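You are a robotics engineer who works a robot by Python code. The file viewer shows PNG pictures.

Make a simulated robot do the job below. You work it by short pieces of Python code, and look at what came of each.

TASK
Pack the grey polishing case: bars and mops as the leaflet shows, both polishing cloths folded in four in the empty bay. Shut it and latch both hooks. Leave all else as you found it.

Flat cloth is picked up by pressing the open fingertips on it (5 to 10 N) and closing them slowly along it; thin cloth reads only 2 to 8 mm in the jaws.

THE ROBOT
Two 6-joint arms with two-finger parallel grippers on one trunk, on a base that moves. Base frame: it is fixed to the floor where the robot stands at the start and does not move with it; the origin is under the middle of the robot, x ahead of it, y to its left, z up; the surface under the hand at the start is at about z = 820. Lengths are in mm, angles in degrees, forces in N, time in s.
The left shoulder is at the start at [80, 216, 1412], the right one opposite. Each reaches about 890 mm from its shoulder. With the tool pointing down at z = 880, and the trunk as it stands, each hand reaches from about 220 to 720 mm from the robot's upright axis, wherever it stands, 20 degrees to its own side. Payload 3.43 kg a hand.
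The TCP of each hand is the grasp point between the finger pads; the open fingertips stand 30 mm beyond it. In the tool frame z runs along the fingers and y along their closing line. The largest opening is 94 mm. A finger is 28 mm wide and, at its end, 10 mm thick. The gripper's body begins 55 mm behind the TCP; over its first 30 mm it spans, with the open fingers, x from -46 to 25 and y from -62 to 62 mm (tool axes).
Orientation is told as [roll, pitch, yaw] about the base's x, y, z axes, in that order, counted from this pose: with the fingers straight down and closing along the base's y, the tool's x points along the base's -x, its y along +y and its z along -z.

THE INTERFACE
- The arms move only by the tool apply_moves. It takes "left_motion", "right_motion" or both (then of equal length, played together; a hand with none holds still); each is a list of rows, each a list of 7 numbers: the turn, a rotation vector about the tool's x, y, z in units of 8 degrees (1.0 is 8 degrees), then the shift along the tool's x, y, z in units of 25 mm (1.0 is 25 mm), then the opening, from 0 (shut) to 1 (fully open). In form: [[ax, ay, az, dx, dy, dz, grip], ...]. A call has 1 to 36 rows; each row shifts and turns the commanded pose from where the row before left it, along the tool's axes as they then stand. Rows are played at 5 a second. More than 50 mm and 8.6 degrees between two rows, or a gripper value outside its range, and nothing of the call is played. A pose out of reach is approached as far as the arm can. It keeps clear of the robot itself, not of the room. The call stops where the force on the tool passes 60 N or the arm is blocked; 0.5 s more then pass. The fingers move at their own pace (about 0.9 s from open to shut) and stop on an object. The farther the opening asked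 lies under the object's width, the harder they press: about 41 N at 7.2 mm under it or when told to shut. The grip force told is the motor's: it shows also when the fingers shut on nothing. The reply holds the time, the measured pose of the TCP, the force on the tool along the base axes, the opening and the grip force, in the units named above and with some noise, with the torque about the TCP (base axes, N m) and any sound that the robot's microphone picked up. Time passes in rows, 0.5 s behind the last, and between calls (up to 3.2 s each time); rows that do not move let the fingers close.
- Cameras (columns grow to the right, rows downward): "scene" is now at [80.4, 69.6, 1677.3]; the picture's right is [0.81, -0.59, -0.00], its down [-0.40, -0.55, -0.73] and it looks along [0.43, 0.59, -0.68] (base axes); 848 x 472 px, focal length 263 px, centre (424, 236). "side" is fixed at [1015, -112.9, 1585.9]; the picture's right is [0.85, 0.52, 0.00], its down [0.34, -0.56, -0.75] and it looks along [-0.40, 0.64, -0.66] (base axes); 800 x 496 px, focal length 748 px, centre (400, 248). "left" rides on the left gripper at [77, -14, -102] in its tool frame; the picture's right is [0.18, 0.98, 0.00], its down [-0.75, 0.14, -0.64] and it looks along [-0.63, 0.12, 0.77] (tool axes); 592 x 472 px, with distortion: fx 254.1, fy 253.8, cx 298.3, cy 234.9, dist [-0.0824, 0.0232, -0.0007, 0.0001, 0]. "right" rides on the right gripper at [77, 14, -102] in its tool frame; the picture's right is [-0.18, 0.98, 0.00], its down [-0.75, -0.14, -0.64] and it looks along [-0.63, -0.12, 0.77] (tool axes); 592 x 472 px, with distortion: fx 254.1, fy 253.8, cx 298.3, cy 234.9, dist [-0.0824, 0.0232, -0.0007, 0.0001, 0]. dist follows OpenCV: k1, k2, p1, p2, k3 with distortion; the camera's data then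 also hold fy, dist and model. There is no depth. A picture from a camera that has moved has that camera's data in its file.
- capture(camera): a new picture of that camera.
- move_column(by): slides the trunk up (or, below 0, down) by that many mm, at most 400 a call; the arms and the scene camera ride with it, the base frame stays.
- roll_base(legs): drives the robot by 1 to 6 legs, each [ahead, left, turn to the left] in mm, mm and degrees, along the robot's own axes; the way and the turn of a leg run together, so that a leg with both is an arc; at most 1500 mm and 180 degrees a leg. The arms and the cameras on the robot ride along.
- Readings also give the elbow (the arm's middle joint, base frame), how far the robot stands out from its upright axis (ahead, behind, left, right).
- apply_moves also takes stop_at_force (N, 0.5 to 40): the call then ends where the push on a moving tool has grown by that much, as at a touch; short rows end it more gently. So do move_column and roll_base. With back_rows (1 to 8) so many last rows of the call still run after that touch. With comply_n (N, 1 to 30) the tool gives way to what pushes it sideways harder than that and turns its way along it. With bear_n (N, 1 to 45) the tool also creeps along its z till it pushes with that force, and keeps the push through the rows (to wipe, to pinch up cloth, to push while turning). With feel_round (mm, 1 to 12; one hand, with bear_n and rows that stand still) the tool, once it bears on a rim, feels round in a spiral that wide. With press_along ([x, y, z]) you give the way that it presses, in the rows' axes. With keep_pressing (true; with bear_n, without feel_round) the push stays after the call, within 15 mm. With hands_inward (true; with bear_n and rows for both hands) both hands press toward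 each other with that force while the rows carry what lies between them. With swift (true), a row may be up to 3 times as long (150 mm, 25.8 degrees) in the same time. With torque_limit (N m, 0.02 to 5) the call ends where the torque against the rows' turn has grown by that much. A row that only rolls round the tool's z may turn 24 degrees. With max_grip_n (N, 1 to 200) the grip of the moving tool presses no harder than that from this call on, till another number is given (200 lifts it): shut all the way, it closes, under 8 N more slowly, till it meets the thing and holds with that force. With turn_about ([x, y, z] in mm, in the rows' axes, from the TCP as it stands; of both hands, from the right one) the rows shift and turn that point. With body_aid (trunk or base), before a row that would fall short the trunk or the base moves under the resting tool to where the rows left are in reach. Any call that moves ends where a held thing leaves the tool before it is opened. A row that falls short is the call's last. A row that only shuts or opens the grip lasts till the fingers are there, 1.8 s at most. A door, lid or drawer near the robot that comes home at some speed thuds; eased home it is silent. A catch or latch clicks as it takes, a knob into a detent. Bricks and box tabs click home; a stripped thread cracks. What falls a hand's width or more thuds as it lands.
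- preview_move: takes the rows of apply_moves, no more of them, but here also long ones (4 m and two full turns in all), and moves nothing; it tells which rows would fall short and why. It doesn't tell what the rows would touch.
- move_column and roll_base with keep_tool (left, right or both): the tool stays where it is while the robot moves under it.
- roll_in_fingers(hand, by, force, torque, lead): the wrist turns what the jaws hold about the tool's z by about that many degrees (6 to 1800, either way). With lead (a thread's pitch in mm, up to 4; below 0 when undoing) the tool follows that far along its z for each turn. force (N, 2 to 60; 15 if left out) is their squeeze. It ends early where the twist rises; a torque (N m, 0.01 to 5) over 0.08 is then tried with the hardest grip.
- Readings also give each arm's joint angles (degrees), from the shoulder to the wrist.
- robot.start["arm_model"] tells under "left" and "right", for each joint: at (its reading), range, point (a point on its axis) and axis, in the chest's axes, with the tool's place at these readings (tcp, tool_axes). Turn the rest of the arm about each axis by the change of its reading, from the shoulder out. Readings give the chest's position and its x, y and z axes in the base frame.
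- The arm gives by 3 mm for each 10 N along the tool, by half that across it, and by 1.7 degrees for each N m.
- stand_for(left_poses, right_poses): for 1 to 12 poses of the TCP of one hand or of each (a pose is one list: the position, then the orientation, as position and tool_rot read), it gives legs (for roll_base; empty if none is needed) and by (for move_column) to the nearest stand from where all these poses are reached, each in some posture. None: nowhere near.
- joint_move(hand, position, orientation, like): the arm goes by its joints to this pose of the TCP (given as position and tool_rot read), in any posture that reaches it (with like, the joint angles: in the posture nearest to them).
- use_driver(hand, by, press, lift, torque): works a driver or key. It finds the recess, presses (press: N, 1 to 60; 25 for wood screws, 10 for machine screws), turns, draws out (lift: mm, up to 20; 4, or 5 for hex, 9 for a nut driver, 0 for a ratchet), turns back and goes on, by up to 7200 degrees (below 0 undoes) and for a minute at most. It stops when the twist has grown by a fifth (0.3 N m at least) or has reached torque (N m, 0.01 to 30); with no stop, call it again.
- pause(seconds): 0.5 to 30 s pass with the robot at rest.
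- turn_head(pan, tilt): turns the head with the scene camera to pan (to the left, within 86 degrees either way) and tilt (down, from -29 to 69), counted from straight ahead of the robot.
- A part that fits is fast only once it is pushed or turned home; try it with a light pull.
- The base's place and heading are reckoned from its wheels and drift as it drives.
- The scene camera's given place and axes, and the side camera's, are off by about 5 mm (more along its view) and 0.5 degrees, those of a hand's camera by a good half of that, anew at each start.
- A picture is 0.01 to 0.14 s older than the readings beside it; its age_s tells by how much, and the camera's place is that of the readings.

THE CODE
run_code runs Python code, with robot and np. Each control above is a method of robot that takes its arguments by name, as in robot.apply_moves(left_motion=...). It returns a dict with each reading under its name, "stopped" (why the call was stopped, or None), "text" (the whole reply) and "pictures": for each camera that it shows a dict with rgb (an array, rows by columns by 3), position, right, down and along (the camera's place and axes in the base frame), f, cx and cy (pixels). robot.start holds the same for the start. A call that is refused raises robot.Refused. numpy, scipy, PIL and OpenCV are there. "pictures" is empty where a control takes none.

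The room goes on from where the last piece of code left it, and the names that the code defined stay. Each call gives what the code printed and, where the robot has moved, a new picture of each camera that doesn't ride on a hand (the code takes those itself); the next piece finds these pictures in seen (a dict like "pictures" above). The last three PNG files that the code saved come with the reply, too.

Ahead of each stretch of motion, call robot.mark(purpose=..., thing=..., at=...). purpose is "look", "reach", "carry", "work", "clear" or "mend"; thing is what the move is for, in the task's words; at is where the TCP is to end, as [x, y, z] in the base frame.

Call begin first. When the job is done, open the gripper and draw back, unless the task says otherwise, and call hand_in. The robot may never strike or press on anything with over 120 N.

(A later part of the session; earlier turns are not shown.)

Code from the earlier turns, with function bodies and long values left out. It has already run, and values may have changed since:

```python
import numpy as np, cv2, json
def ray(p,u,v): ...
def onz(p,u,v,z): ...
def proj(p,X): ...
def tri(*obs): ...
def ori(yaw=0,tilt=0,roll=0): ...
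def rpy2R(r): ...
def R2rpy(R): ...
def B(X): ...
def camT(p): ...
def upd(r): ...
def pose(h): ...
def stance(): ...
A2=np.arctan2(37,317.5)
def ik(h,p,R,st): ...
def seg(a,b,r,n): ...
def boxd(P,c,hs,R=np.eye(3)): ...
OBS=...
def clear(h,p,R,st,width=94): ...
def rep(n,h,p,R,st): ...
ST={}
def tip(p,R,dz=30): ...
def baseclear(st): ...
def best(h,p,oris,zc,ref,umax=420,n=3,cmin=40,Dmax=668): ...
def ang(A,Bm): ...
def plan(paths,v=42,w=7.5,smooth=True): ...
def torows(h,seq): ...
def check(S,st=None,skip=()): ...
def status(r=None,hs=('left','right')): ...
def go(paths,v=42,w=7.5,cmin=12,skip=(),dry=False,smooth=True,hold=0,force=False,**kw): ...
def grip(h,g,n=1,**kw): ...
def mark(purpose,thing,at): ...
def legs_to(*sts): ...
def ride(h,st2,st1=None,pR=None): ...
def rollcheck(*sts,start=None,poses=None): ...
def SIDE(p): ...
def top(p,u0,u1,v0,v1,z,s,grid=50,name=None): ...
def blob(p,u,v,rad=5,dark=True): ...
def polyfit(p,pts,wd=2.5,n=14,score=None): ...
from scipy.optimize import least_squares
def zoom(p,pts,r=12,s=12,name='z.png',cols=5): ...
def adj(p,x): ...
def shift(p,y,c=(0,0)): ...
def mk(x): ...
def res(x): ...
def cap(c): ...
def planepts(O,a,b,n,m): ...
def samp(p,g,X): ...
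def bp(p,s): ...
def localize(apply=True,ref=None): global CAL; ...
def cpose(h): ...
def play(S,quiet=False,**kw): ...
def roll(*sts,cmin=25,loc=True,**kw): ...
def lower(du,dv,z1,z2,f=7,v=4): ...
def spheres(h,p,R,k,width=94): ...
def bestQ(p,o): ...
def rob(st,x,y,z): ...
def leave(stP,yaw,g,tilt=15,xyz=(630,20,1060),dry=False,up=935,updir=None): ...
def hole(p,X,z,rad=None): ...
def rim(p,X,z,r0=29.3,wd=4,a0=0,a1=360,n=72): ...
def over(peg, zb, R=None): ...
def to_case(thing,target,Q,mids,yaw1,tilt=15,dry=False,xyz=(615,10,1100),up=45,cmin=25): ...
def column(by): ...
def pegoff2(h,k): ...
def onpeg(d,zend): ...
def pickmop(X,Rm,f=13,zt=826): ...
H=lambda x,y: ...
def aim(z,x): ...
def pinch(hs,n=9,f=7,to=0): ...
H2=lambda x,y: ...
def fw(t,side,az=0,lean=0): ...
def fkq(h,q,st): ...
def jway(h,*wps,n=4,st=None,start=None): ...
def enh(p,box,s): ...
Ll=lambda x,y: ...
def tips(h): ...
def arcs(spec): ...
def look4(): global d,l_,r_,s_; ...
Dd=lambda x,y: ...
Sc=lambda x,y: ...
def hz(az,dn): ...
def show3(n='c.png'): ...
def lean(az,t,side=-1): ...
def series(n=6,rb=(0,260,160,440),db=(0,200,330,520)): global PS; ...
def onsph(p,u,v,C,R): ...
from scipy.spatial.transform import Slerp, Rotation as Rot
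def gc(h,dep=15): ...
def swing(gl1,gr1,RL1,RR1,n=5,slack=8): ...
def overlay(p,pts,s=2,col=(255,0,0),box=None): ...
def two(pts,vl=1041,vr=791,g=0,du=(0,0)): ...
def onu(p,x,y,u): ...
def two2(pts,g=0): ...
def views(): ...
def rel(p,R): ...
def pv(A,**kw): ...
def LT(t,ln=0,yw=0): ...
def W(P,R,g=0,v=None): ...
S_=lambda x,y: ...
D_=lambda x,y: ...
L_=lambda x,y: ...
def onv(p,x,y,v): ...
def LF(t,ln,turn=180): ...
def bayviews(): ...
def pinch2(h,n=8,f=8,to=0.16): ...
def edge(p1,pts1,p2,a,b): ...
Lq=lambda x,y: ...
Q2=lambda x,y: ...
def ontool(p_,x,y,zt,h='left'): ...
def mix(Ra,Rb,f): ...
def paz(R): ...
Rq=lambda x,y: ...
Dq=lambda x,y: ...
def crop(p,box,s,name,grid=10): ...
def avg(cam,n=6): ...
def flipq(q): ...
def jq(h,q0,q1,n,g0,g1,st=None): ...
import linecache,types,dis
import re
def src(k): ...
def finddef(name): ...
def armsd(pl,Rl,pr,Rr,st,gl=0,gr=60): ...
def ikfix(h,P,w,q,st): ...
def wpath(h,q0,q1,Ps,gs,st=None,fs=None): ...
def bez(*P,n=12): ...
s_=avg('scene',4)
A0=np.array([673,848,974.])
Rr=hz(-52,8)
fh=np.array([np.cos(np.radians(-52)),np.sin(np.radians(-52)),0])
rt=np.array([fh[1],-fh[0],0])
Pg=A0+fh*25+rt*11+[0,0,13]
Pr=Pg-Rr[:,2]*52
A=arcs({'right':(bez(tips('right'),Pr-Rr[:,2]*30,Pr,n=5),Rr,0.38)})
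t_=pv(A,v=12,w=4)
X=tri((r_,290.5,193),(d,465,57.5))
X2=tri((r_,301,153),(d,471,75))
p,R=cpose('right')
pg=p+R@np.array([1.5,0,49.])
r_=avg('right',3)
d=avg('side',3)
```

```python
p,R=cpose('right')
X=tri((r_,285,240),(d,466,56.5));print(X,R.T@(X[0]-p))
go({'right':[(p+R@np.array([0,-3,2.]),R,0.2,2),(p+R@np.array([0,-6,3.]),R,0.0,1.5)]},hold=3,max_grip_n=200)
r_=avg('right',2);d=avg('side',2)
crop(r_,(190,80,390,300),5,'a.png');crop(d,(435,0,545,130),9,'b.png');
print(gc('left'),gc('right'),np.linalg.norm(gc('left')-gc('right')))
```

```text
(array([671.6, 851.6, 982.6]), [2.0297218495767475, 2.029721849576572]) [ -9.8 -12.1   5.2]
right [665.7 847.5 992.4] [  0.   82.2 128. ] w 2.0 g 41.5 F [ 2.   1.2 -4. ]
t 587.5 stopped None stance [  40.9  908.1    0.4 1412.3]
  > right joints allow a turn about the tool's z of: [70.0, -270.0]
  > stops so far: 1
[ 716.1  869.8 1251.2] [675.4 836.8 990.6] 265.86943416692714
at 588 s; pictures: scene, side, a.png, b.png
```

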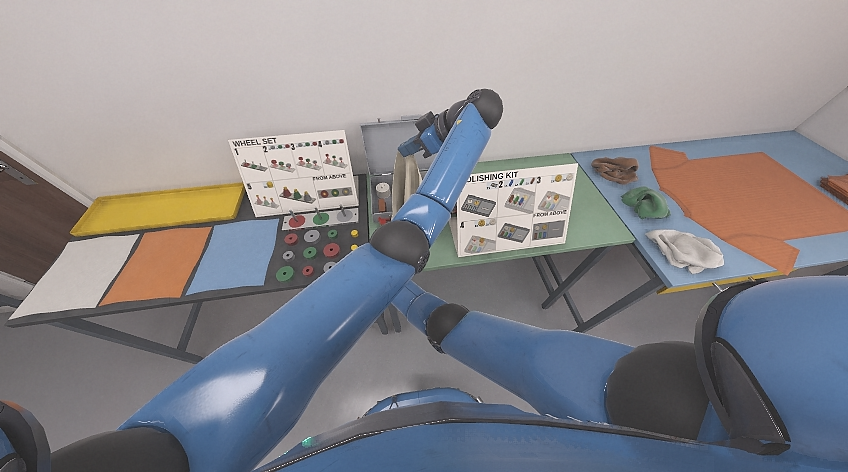

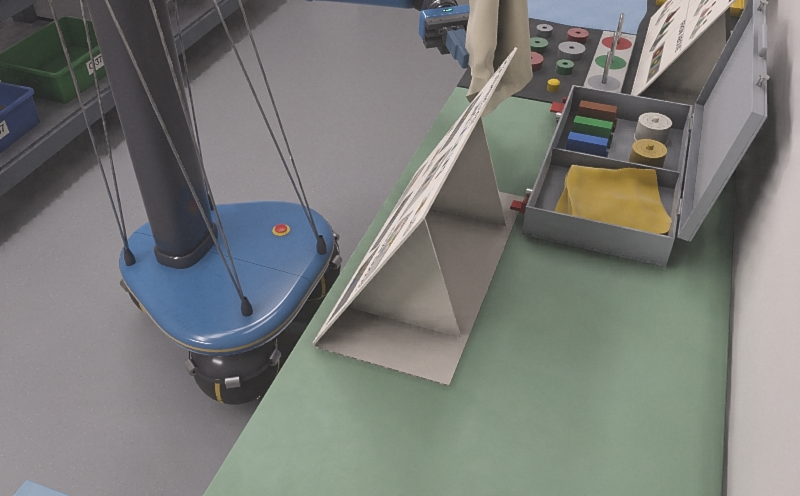

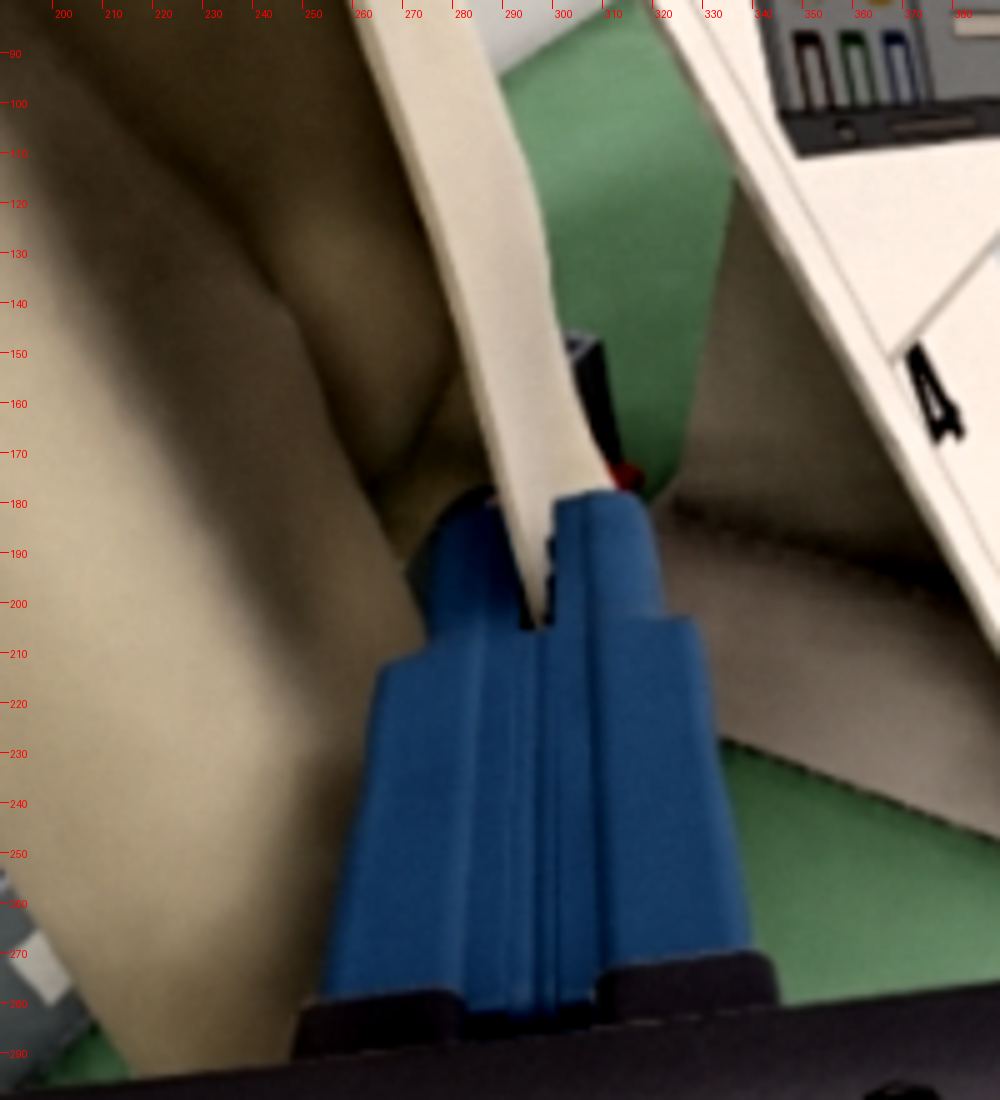

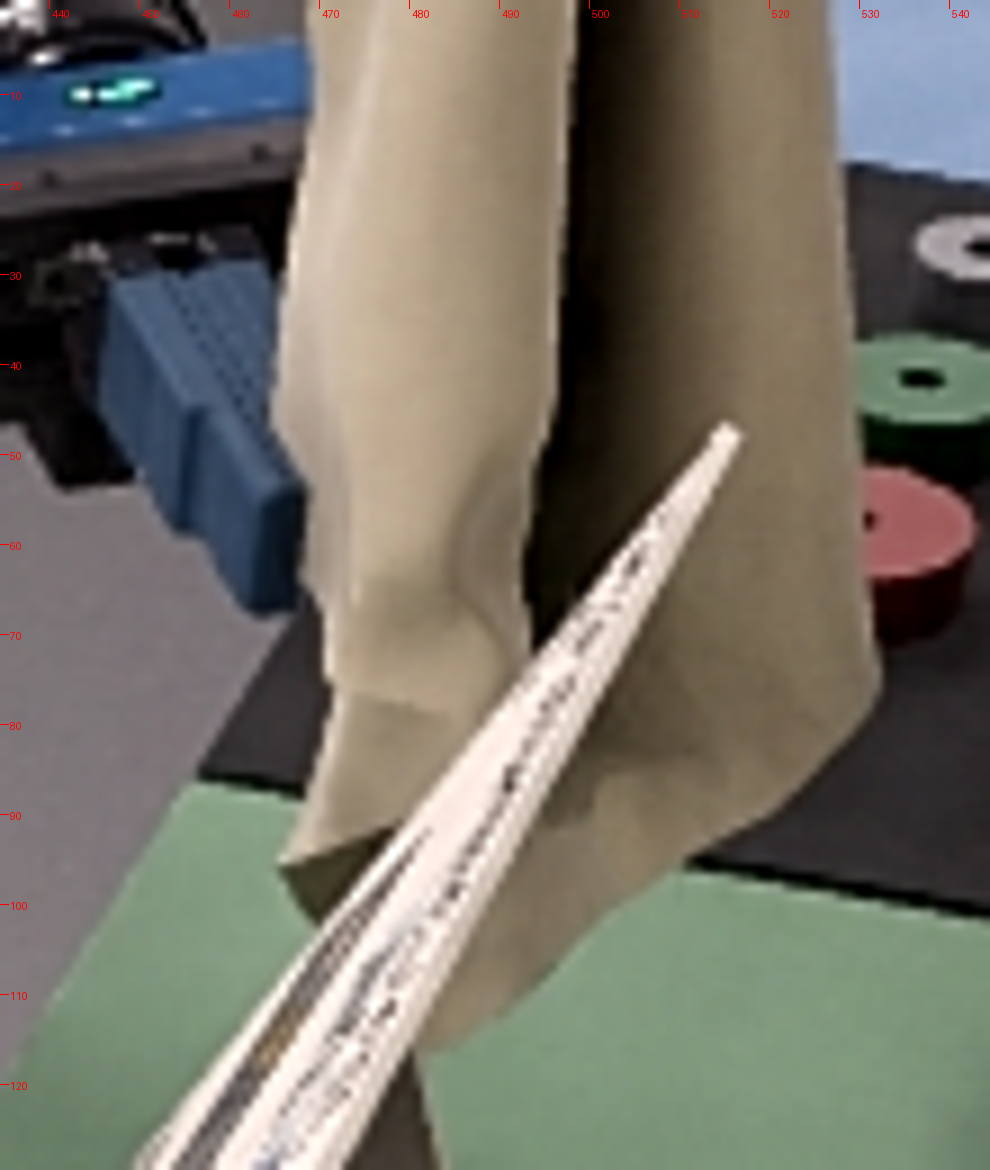

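```python
st=stance()
def ikfix2(h,P,w,q,st,off=15):
    def f(x):
        qq=np.array([x[0],x[1],0,x[2],*w]);p,R=fkq(h,qq,st);return p+R[:,2]*off-P
    x=least_squares(f,q[[0,1,3]]).x;return np.array([x[0],x[1],0,x[2],*w])
RL1,RR1=fw(45,-1),fw(45,1)
TL1=np.array([560,1044,1100.]);TR1=np.array([560,784,1100.])
gl1=TL1-RL1[:,2]*15;gr1=TR1-RR1[:,2]*15
gl,gr=gc('left'),gc('right');RL0=cpose('left')[1]
q0=flipq(ik('right',*cpose('right'),st)['q']);q1=ik('right',tip(TR1,RR1),RR1,st)['q'];print(q0,ST['right_joint angles'],q1)
n=24;AL=[];AR=[];q=q0
m0=(gl+gr)/2;m1=(gl1+gr1)/2;d0=gl-gr;d1=gl1-gr1;La,Lb=np.linalg.norm(d0),np.linalg.norm(d1)
ax=np.cross(d0,d1);an=np.arctan2(np.linalg.norm(ax),d0@d1);ax/=np.linalg.norm(ax)
for f in np.linspace(0,1,n+1)[1:]:
    fs=f**1.25
    dd=Rot.from_rotvec(ax*an*fs).apply(d0/La)*(La+(Lb-La)*f-14*np.sin(np.pi*f)**.7);m=m0+(m1-m0)*f+np.array([0,0,12*np.sin(np.pi*f)])
    Rl=mix(RL0,RL1,f**0.9);AL.append((m+dd/2-Rl[:,2]*15,Rl,0))
    w=q0[4:]+(q1[4:]-q0[4:])*np.array([fs,f**.85,f])
    q=ikfix2('right',m-dd/2,w,q,st);p,R=fkq('right',q,st);AR.append((p,R,0))
    e=dd/np.linalg.norm(dd)
    print((m+dd/2).round(),(m-dd/2).round(),'q',q[4:].round(),'Lq5',ik('left',AL[-1][0],Rl,st)['q'][5].round(),'edge in R',(R.T@e).round(2),'in L',(Rl.T@-e).round(2),'fing',round(np.degrees(np.arccos(R[:,2]@Rl[:,2]))))
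A={'left':AL,'right':AR}
go(A,dry=True,v=16,w=6.5);print(pv(A,v=16,w=6.5))
```

```text
[-36.6  31.7   0.   46.3  97.6  87.3 101.8] [-36.6, 31.5, 0.0, 46.6, 97.4, 87.4, 101.7] [-18.2   2.    0.  136.8 -13.  -95.2 102.1]
[ 710.  876. 1250.] [670. 836. 994.] q [ 96.  75. 102.] Lq5 -112.0 edge in R [ 0.9 -0.3 -0.1] in L [0.9 0.1 0.5] fing 91
[ 703.  883. 1249.] [664. 834. 997.] q [ 93.  65. 102.] Lq5 -113.0 edge in R [ 0.9 -0.4 -0. ] in L [0.9 0.1 0.5] fing 84
[ 697.  891. 1248.] [ 658.  831. 1000.] q [ 89.  56. 102.] Lq5 -114.0 edge in R [ 0.9 -0.4  0. ] in L [0.9 0.2 0.5] fing 79
[ 690.  899. 1247.] [ 652.  828. 1003.] q [ 86.  48. 102.] Lq5 -115.0 edge in R [ 0.9 -0.4  0.1] in L [0.9 0.2 0.5] fing 75
[ 684.  907. 1245.] [ 647.  825. 1007.] q [ 82.  39. 102.] Lq5 -115.0 edge in R [ 0.9 -0.4  0.1] in L [0.9 0.2 0.4] fing 71
[ 677.  915. 1243.] [ 641.  821. 1011.] q [ 78.  31. 102.] Lq5 -116.0 edge in R [ 0.9 -0.4  0.2] in L [0.9 0.2 0.4] fing 68
[ 671.  924. 1240.] [ 635.  818. 1014.] q [ 74.  23. 102.] Lq5 -117.0 edge in R [ 0.9 -0.4  0.2] in L [0.9 0.2 0.4] fing 65
[ 664.  933. 1237.] [ 630.  814. 1018.] q [ 70.  16. 102.] Lq5 -117.0 edge in R [ 0.9 -0.3  0.2] in L [0.9 0.2 0.4] fing 62
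[ 657.  941. 1234.] [ 624.  811. 1023.] q [ 65.   8. 102.] Lq5 -117.0 edge in R [ 0.9 -0.3  0.3] in L [0.9 0.2 0.4] fing 58
[ 651.  950. 1229.] [ 619.  807. 1027.] q [ 61.   1. 102.] Lq5 -118.0 edge in R [ 0.9 -0.3  0.3] in L [0.9 0.2 0.3] fing 55
[ 644.  958. 1225.] [ 614.  804. 1032.] q [ 56.  -7. 102.] Lq5 -118.0 edge in R [ 0.9 -0.2  0.3] in L [0.9 0.2 0.3] fing 52
[ 637.  967. 1219.] [ 608.  800. 1036.] q [ 51. -14. 102.] Lq5 -118.0 edge in R [ 0.9 -0.2  0.3] in L [0.9 0.2 0.3] fing 49
[ 630.  975. 1213.] [ 603.  797. 1041.] q [ 46. -21. 102.] Lq5 -117.0 edge in R [ 0.9 -0.1  0.3] in L [0.9 0.2 0.3] fing 45
[ 623.  983. 1207.] [ 598.  794. 1046.] q [ 41. -28. 102.] Lq5 -117.0 edge in R [ 1.  -0.1  0.3] in L [0.9 0.2 0.2] fing 42
[ 616.  991. 1199.] [ 593.  792. 1052.] q [ 36. -35. 102.] Lq5 -116.0 edge in R [ 1.  -0.1  0.3] in L [1.  0.2 0.2] fing 38
[ 609.  998. 1191.] [ 588.  789. 1057.] q [ 31. -42. 102.] Lq5 -115.0 edge in R [ 1.  -0.   0.2] in L [1.  0.2 0.2] fing 34
[ 601. 1006. 1183.] [ 583.  787. 1063.] q [ 26. -49. 102.] Lq5 -114.0 edge in R [1.  0.  0.2] in L [1.  0.2 0.2] fing 30
[ 594. 1012. 1174.] [ 578.  785. 1069.] q [ 20. -56. 102.] Lq5 -112.0 edge in R [1.  0.  0.2] in L [1.  0.1 0.1] fing 25
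[ 587. 1019. 1165.] [ 573.  784. 1076.] q [ 15. -62. 102.] Lq5 -111.0 edge in R [1.  0.1 0.2] in L [1.  0.1 0.1] fing 21
[ 579. 1025. 1155.] [ 568.  783. 1082.] q [ 10. -69. 102.] Lq5 -108.0 edge in R [1.  0.1 0.1] in L [1.  0.1 0.1] fing 17
[ 572. 1030. 1144.] [ 563.  783. 1089.] q [  4. -76. 102.] Lq5 -105.0 edge in R [1.  0.1 0.1] in L [1.  0.1 0.1] fing 13
[ 565. 1035. 1133.] [ 559.  783. 1096.] q [ -2. -82. 102.] Lq5 -102.0 edge in R [1.  0.1 0.1] in L [1.  0.1 0. ] fing 9
[ 557. 1040. 1122.] [ 554.  783. 1103.] q [ -7. -89. 102.] Lq5 -99.0 edge in R [1. 0. 0.] in L [1. 0. 0.] fing 4
[ 549. 1044. 1111.] [ 549.  784. 1111.] q [-13. -95. 102.] Lq5 -95.0 edge in R [1. 0. 0.] in L [1. 0. 0.] fing 0
check {'left': {'rows': 28, 'clear': (195, 'leaflet', 0), 'D': 650, 'bad': [(7, [-36.0, 53.0, 0.0, 78.0, -51.0, -115.0, 74.0]), (8, [-36.0, 51.0, 0.0, 83.0, -49.0, -116.0, 74.0]), (9, [-35.0, 49.0, 0.0, 87.0, -48.0, -116.0, 74.0])]}, 'right': {'rows': 28, 'clear': (116, 'leaflet', 0), 'D': 650, 'bad': []}, 'arms': 44}
left hand would fall short: row 9, 11, 13, 16 (row 9: joint 5 at its end (1 is at the shoulder); short by 8.0 mm and 2.0 degrees; another posture of the arm reaches the last pose; with body_aid the robot looks for a place from which the rows are in reach)
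at 588 s; pictures: scene, side
```

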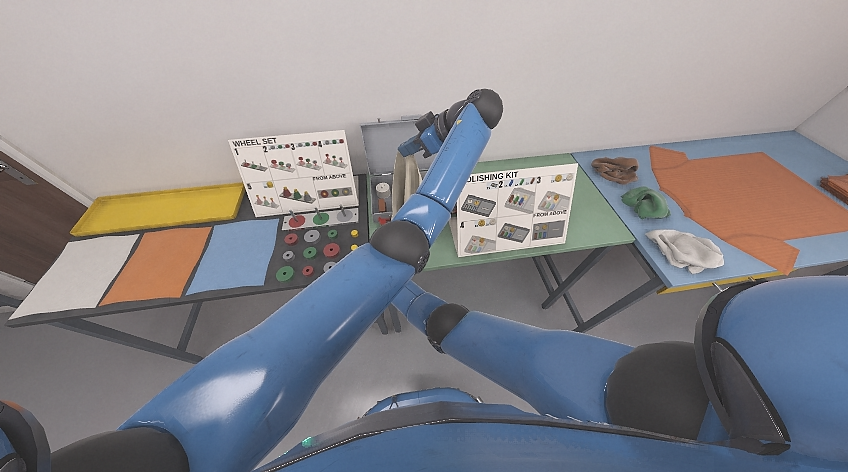

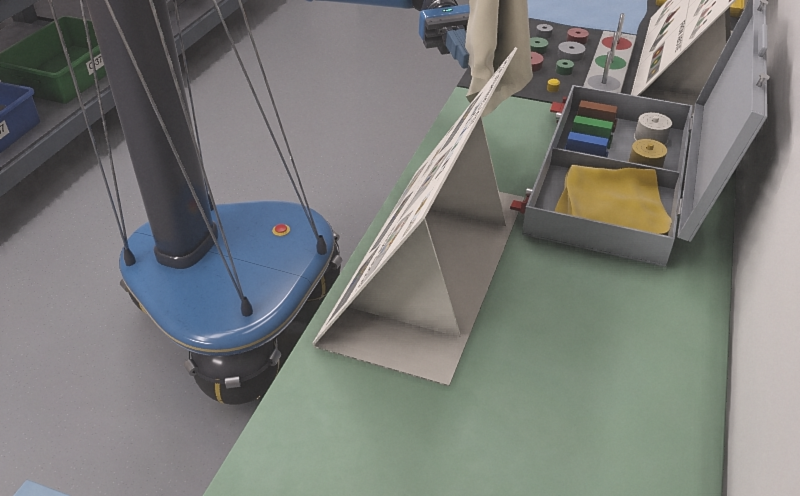

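```python
ql0=ik('left',*cpose('left'),st)['q'];ql1=ik('left',tip(TL1,RL1),RL1,st)['q'];print(ql0,ql1)
AL=[];AR=[];q=q0;ql=ql0
for f in np.linspace(0,1,n+1)[1:]:
    fs=f**1.25
    dd=Rot.from_rotvec(ax*an*fs).apply(d0/La)*(La+(Lb-La)*f-14*max(np.sin(np.pi*f),0)**.7);m=m0+(m1-m0)*f+np.array([0,0,12*np.sin(np.pi*f)])
    ql=ikfix2('left',m+dd/2,ql0[4:]+(ql1[4:]-ql0[4:])*np.array([f,f**1.3,f]),ql,st);pl,Rl=fkq('left',ql,st);AL.append((pl,Rl,0))
    w=q0[4:]+(q1[4:]-q0[4:])*np.array([fs,f**.85,f])
    q=ikfix2('right',m-dd/2,w,q,st);p,R=fkq('right',q,st);AR.append((p,R,0))
    e=dd/np.linalg.norm(dd)
    print('in L',(Rl.T@-e).round(2),round(np.linalg.norm(pl+Rl[:,2]*15-p-R[:,2]*15)),end=' | ')
A={'left':AL,'right':AR}
S=go(A,dry=True,v=16,w=6.5);print(pv(A,v=16,w=6.5))
```

```text
[ -38.8   65.3    0.    48.   -56.3 -110.5   75.8] [-16.6   1.9   0.  136.9 -11.5 -94.9 100.7]
in L [0.9 0.2 0.5] 262 | in L [0.8 0.3 0.5] 260 | in L [0.8 0.3 0.5] 258 | in L [0.8 0.4 0.4] 256 | in L [0.8 0.4 0.4] 255 | in L [0.8 0.4 0.4] 253 | in L [0.8 0.5 0.4] 252 | in L [0.8 0.5 0.3] 251 | in L [0.8 0.5 0.3] 250 | in L [0.8 0.5 0.3] 250 | in L [0.9 0.4 0.3] 249 | in L [0.9 0.4 0.2] 249 | in L [0.9 0.4 0.2] 249 | in L [0.9 0.4 0.2] 249 | in L [0.9 0.3 0.2] 249 | in L [0.9 0.3 0.2] 249 | in L [0.9 0.3 0.2] 250 | in L [1.  0.2 0.1] 250 | in L [1.  0.2 0.1] 251 | in L [1.  0.2 0.1] 252 | in L [1.  0.1 0.1] 254 | in L [1.  0.1 0.1] 255 | in L [1. 0. 0.] 257 | in L [ 1. -0.  0.] 260 | check {'left': {'rows': 28, 'clear': (196, 'leaflet', 0), 'D': 648, 'bad': []}, 'right': {'rows': 28, 'clear': (116, 'leaflet', 0), 'D': 650, 'bad': []}, 'arms': 44}
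every row is in reach
at 588 s; pictures: scene, side
```

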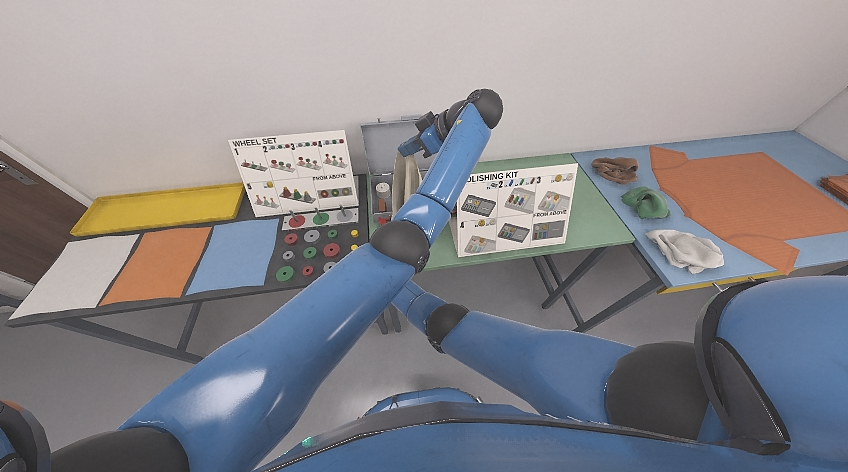

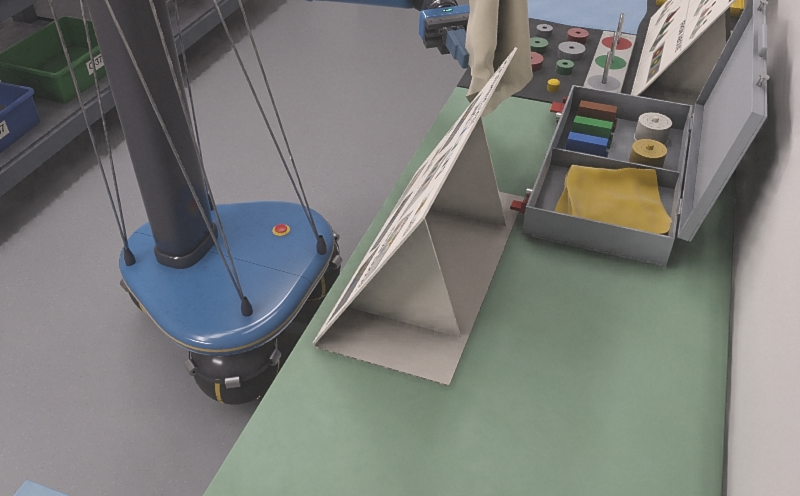

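```python
mark('work','cream polishing cloth, spreading it',AR[-1][0])
go(A,v=16,w=6.5,hold=3)
print(ST['right_joint angles'],ST['left_joint angles'],tips('left'),tips('right'))
for i in range(4): cap('right')
show3()
crop(s_,(330,180,510,340),6,'a.png');crop(d,(340,0,540,200),5,'b.png');
```

```text
left [ 538.  1042.7 1122.1] [-45.1   0.2  89.7] w 2.0 g 41.2 F [-1.6 -0.3  1.8]
right [ 537.5  783.  1121.2] [ 45.2   0.  -90. ] w 2.0 g 41.0 F [ 3.3 -2.4 -2.9]
t 594.1 stopped None stance [  40.8  908.1    0.4 1412.3]
  > left joints allow a turn about the tool's z of: [270.0, -70.0]
  > right joints allow a turn about the tool's z of: [70.0, -270.0]
  > stops so far: 1
[-18.1, 1.7, 0.0, 137.1, -13.0, -95.0, 102.1] [-16.7, 1.9, 0.0, 137.2, -11.2, -94.9, 100.6] [ 560. 1044. 1100.] [ 560.  784. 1100.]
at 595 s; pictures: scene, side, c.png, a.png, b.png
```

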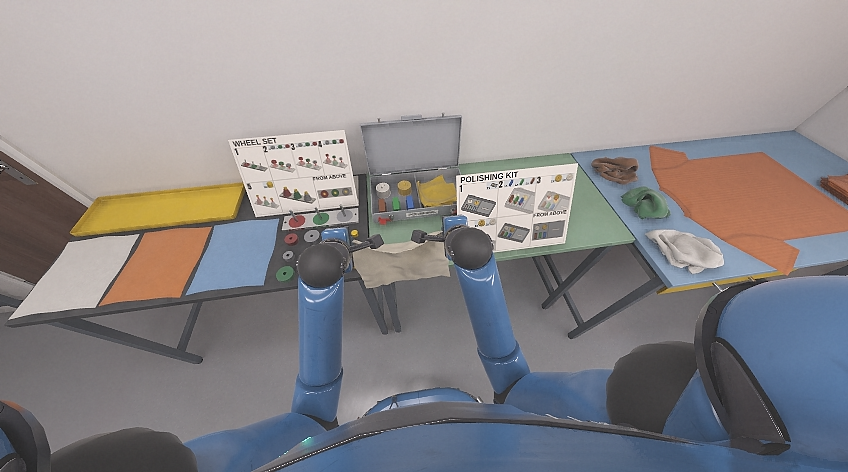

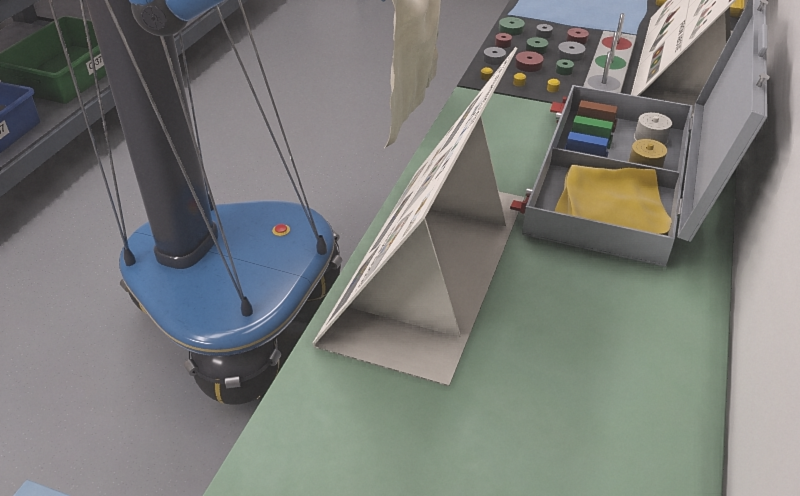

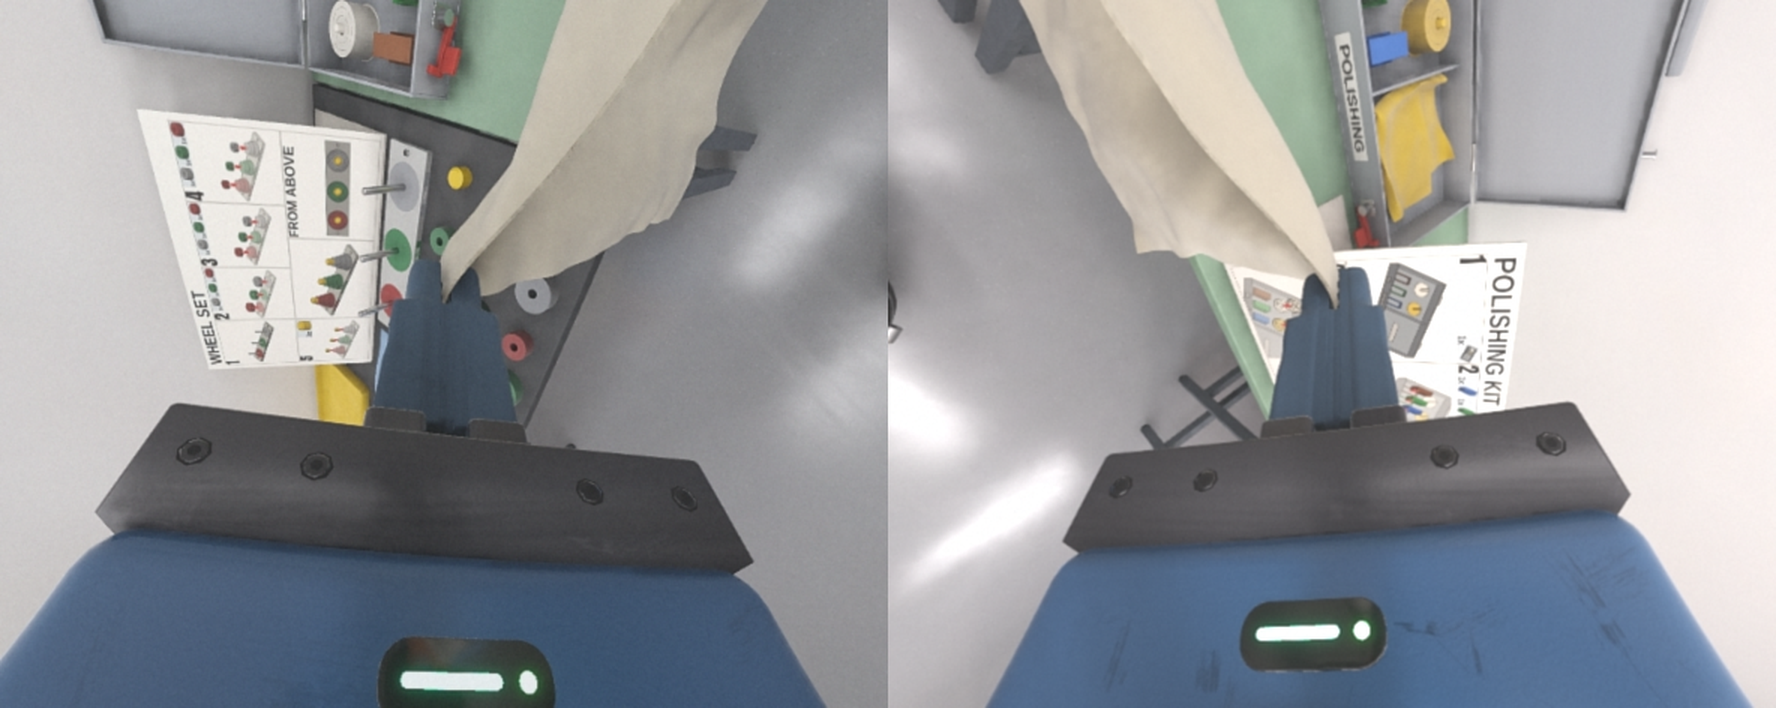

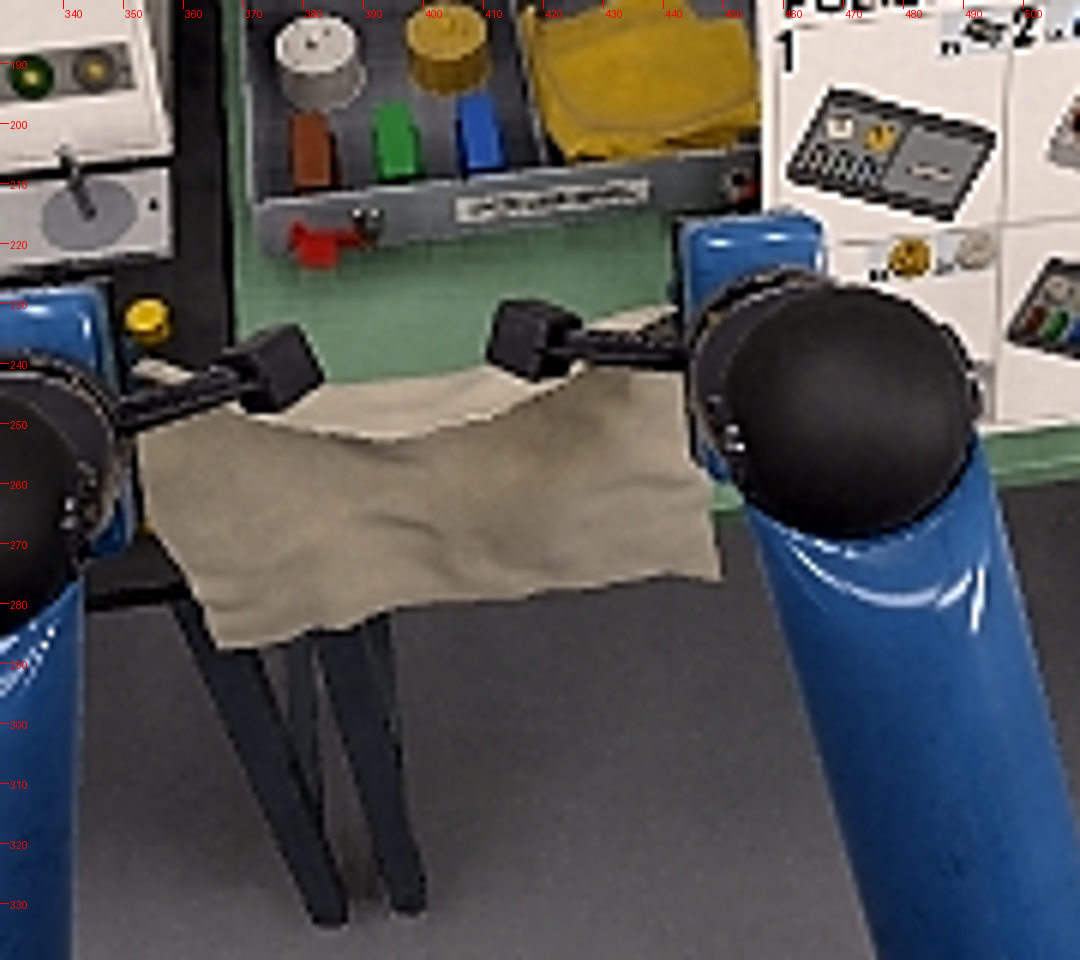

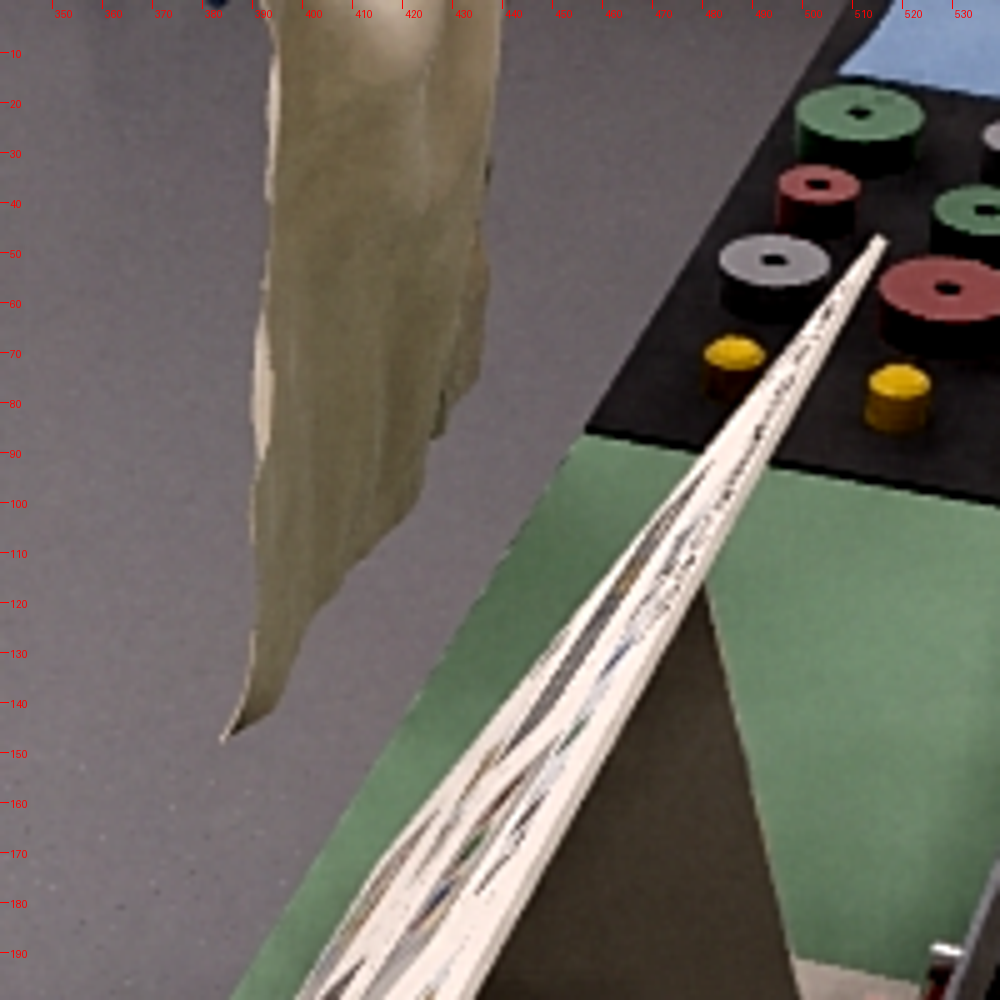

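```python
r_=avg('right',3);d=avg('side',3);s_=avg('scene',3);l_=avg('left',3)
crop(r_,(60,0,340,230),4,'a.png');crop(l_,(270,0,550,230),4,'b.png')
print('D',tri((s_,449.5,276),(d,384,147.5)))
print('C',onz(s_,366,287.5,828))
print([proj(c,onz(s_,366,287.5,828)) for c in (l_,d)])
print([proj(c,tri((s_,449.5,276),(d,384,147.5))[0]) for c in (r_,)])
```

```text
D (array([557.1, 758. , 828.4]), [0.5793518841691048, 0.5793518841691874])
C [ 553.3 1049.8  828. ]
[array([[444.9, 150.9]]), array([[433.6,  73.9]])]
[array([[160.4, 162.1]])]
at 595 s; pictures: a.png, b.png
```

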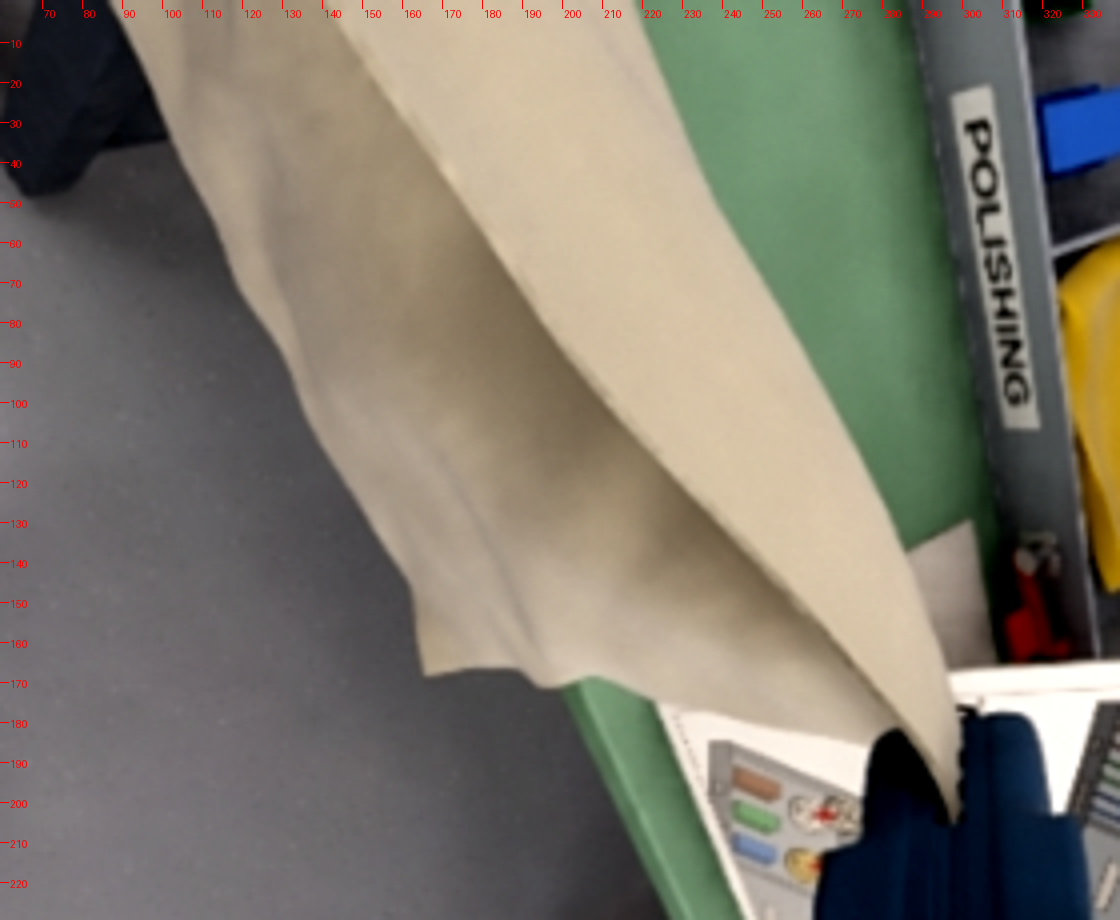

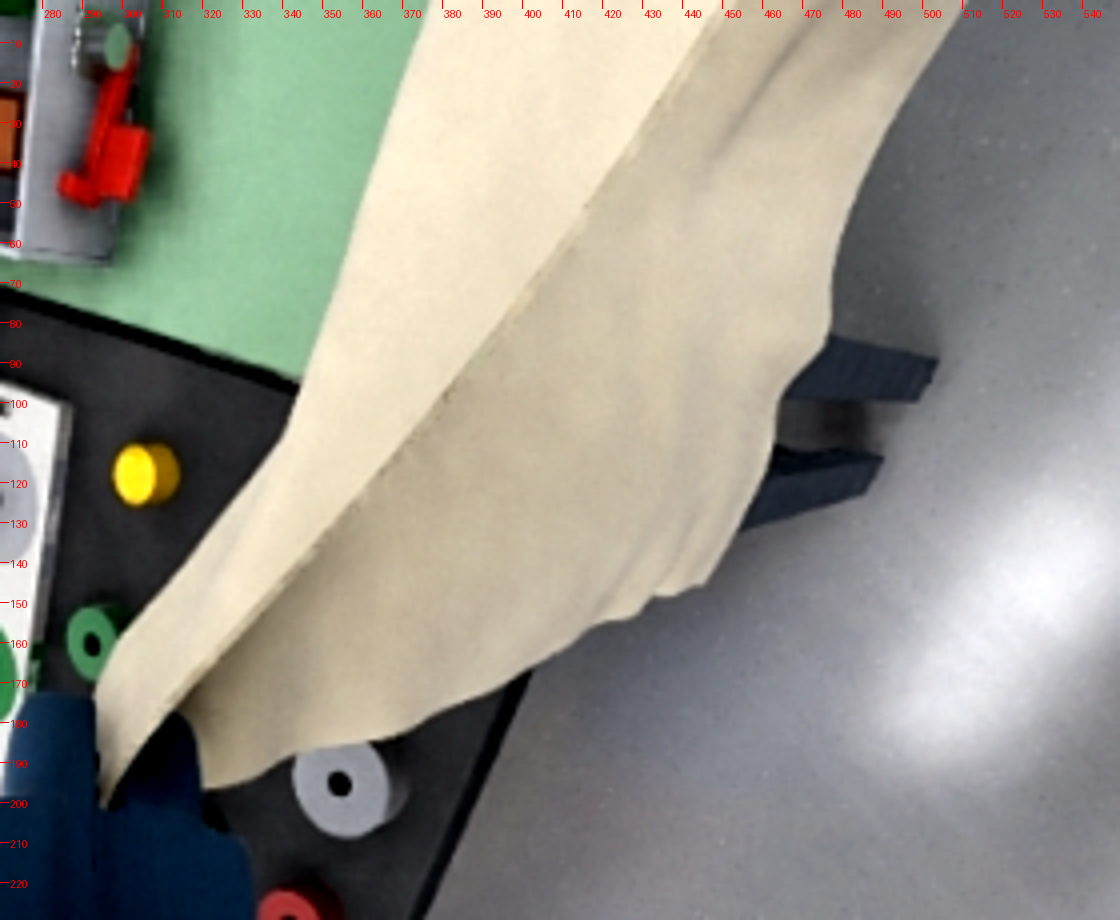

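```python
def onplane2(c,px,c2,line):
    o,dd=ray(c,*px);o2,a=ray(c2,*line[0]);_,b=ray(c2,*line[1]);nn=np.cross(a,b);t=(o2-o)@nn/(dd@nn);return o+dd*t
for px in [(445,2),(410,55),(380,98),(350,135),(320,166),(297,199)]:
    o,dd=ray(l_,*px);out=[]
    for t in np.arange(60,330,1.):
        X=o+dd*t;q=proj(s_,X)[0]
        yy=np.interp(q[0],[352,368,380,394,405,420,428,440],[252,248.5,251.5,252.8,249.5,243.5,240,236]);out.append((abs(q[1]-yy),t))
    t=min(out)[1];print(px,o+dd*t,min(out))
A=two([(575,1066,45,12),(622,1062,45,14),(657,1047,45,14),(688,1020,45,14),(738,970,45,14),(775,935,45,12),(800,928,45,10)],vl=1048,vr=779)
go(A,dry=True);print(pv(A))
A2=two([(825,925,45,10),(845,922,45,10)],vl=1048,vr=779);go(A2,dry=True);
print(OBS)
```

```text
(445, 2) [ 537.6  941.4 1054. ] (np.float64(0.005609301840877379), np.float64(164.0))
(410, 55) [ 549.3  963.3 1044. ] (np.float64(0.0035465581382823075), np.float64(176.0))
(380, 98) [ 557.7  988.1 1045.1] (np.float64(0.011498215523744193), np.float64(180.0))
(350, 135) [ 630.5 1047.6  944.2] (np.float64(0.005449576948961976), np.float64(313.0))
(320, 166) [ 508.1  989.5 1158.9] (np.float64(7.259064719431166), np.float64(60.0))
(297, 199) [ 508.5  997.1 1164.1] (np.float64(9.12562192683049), np.float64(60.0))
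check {'left': {'rows': 27, 'clear': (176, 'leaflet2', 26), 'D': 610, 'bad': []}, 'right': {'rows': 27, 'clear': (22, 'leaflet', 24), 'D': 609, 'bad': []}, 'arms': 45}
every row is in reach
Traceback (most recent call last):
  File "code210", line 11, in <module>
    A2=two([(825,925,45,10),(845,922,45,10)],vl=1048,vr=779);go(A2,dry=True);
                                                             ~~^^^^^^^^^^^^^
TypeError: unsupported operand type(s) for +: 'float' and 'dict'
at 595 s; pictures: scene, side
```

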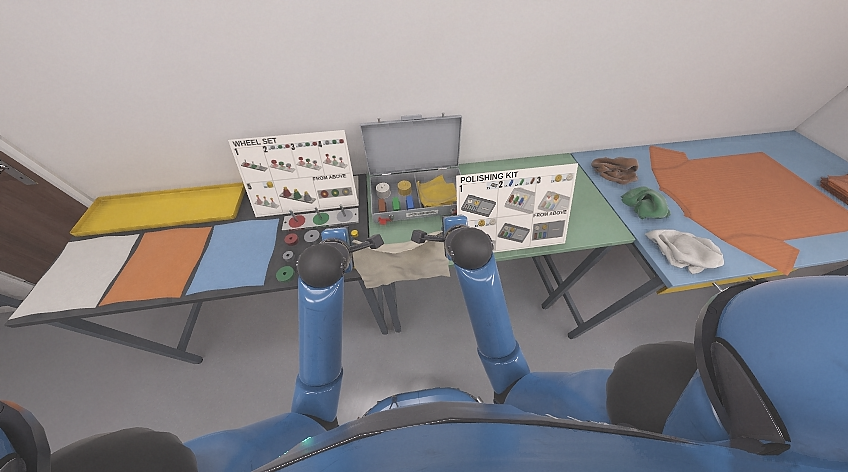

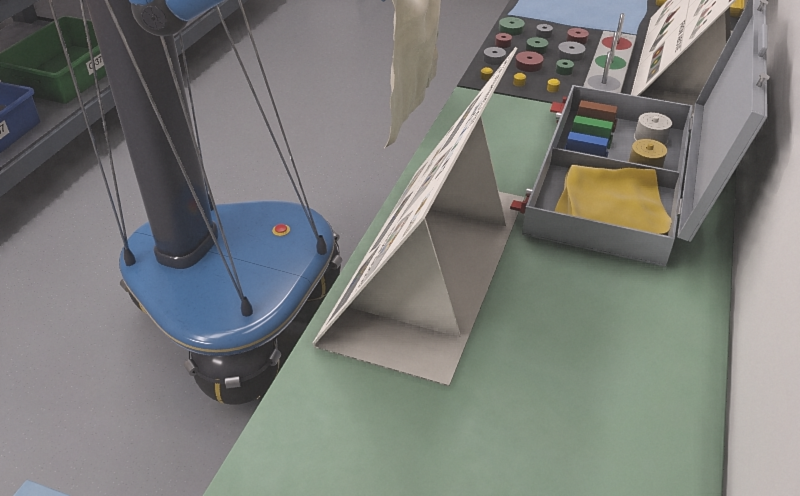

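```python
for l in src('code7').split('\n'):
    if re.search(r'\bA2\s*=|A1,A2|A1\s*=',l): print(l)
used=set()
def names(c):
    s={i.argval for i in dis.get_instructions(c) if i.opname=='LOAD_GLOBAL'}
    for k in c.co_consts:
        if isinstance(k,types.CodeType): s|=names(k)
    return s
for nm,f in list(globals().items()):
    if isinstance(f,types.FunctionType) and f.__code__.co_filename.startswith('code'): used|=names(f.__code__)
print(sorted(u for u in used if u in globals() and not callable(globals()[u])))
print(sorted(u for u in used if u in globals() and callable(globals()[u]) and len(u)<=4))
```

```text
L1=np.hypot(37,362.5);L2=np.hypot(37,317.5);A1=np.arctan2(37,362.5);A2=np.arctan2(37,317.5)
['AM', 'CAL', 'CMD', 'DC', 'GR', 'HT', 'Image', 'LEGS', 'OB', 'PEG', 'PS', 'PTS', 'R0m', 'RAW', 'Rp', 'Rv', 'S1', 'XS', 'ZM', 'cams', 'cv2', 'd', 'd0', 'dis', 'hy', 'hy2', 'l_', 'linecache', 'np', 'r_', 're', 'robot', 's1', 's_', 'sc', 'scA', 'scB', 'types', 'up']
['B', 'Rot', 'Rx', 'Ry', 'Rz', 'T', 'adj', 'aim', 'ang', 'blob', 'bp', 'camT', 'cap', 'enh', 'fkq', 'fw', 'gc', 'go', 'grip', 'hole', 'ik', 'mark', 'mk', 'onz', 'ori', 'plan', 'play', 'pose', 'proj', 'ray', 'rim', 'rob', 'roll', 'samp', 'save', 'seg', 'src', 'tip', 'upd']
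at 595 s; pictures: none, as the robot has not moved
```

```python
L1=np.hypot(37,362.5);L2=np.hypot(37,317.5);A1=np.arctan2(37,362.5);A2=np.arctan2(37,317.5)
use={}
for nm,f in list(globals().items()):
    if isinstance(f,types.FunctionType) and f.__globals__ is globals():
        for u in names(f.__code__):
            if u in globals() and not isinstance(globals()[u],(types.FunctionType,types.ModuleType,type)): use.setdefault(u,[]).append(nm)
for u,v in use.items(): print(u,type(globals()[u]).__name__,v[:8])
print(ik('right',*cpose('right'),stance())['q'])
print(OBS)
```

```text
sc dict ['s4']
CAL ndarray ['T', 'B', 'camT', 'pose', 'stance', 'status', 'play', 'localize']
AM dict ['fk']
R0m ndarray ['ori', 'rpy2R', 'R2rpy', 'ik', 'fkq']
ST dict ['upd', 'pose', 'stance', 'status']
A2 float64 ['ik']
L2 float64 ['ik']
LIM ndarray ['ik']
L1 float64 ['ik']
A1 float64 ['ik']
OBS dict ['clear']
LEGS list ['baseclear']
GR dict ['plan', 'play', 'grip', 'rollcheck', 'leave', 'pinch', 'jway', 'pinch2']
CMD dict ['play', 'roll', 'cpose', 'column', 'pinch', 'pinch2']
robot Robot ['play', 'grip', 'mark', 'roll', 'cap', 'pv', 'column', 'pinch']
RAW dict ['cap']
XS ndarray ['cap']
DC dict ['cap']
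s1 dict ['mk']
cams dict ['mk']
scB dict ['mk']
scA dict ['mk']
d0 ndarray ['mk']
OB dict ['res']
S1 dict ['localize']
PTS ndarray ['localize']
ZM float ['pickmop']
Rp ndarray ['over']
HT ndarray ['over', 'onpeg', 'pegoff', 'pegoff2']
PEG dict ['pegoff', 'pegoff2']
hy dict ['H']
d dict ['Dd', 'views', 'D_', 'bayviews', 'Dq']
hy2 dict ['H2']
l_ dict ['Ll', 'show3', 'L_', 'bayviews']
s_ dict ['Sc', 'views', 'S_', 'bayviews']
r_ dict ['show3', 'Rq']
PS list ['series']
up ndarray ['rel']
Rv ndarray ['LT', 'LF']
[-18.2   2.    0.  136.8 -13.  -95.2 102.1]
{'leaflet': (array([712. , 499.5, 957. ]), array([  2., 211., 151.]), array([[ 0.9, -0. ,  0.5],
       [ 0. ,  1. ,  0. ],
       [-0.5,  0. ,  0.9]])), 'leafsup': (array([772., 500., 895.]), array([ 40., 128.,  75.]), array([[1., 0., 0.],
       [0., 1., 0.],
       [0., 0., 1.]])), 'wall': (array([1265.,  500., 1000.]), array([ 100., 3000., 1000.]), array([[1., 0., 0.],
       [0., 1., 0.],
       [0., 0., 1.]])), 'lid': (array([1095.,  818.,  989.]), array([  9., 202., 114.]), array([[ 1. , -0. ,  0.2],
       [ 0. ,  1. ,  0. ],
       [-0.2,  0. ,  1. ]])), 'leaflet2': (array([1023., 1293.,  955.]), array([  2., 213., 151.]), array([[ 0.9,  0. ,  0.5],
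       [ 0. ,  1. ,  0. ],
       [-0.5,  0. ,  0.9]]))}
at 595 s; pictures: none, as the robot has not moved
```

```python
print([onz(d,*p_,835).round() for p_ in [(486,71),(519,77),(553,83)]])
AA=two([(578,1072,45,12),(622,1068,45,13),(657,1051,45,14),(688,1022,45,14),(738,972,45,14),(775,937,45,12),(805,928,45,9)],vl=1048,vr=778)
go(AA,dry=True);t_=pv(AA);print(t_);assert 'every row' in t_
mark('work','cream polishing cloth, first fold',AA['right'][-1][0])
go(AA,hold=2)
show3()
crop(s_,(330,180,510,340),6,'a.png');crop(d,(400,20,600,220),5,'b.png');
```

```text
[array([ 655., 1087.,  835.]), array([ 726., 1087.,  835.]), array([ 796., 1087.,  835.])]
check {'left': {'rows': 27, 'clear': (172, 'leaflet2', 26), 'D': 614, 'bad': []}, 'right': {'rows': 27, 'clear': (21, 'leaflet', 23), 'D': 613, 'bad': []}, 'arms': 45}
every row is in reach
left [ 783.2 1046.2  949.6] [-45.1   0.2  89.8] w 2.0 g 41.4 F [-0.2  0.7  2.3]
right [783.4 777.1 948.9] [ 45.2   0.  -90. ] w 2.0 g 41.6 F [ 1.3 -1.1 -1.6]
t 601.1 stopped None stance [  40.8  908.1    0.4 1412.3]
  > left joints allow a turn about the tool's z of: [270.0, -70.0]
  > right joints allow a turn about the tool's z of: [70.0, -270.0]
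  > stops so far: 1
at 601 s; pictures: scene, side, c.png, a.png, b.png
```

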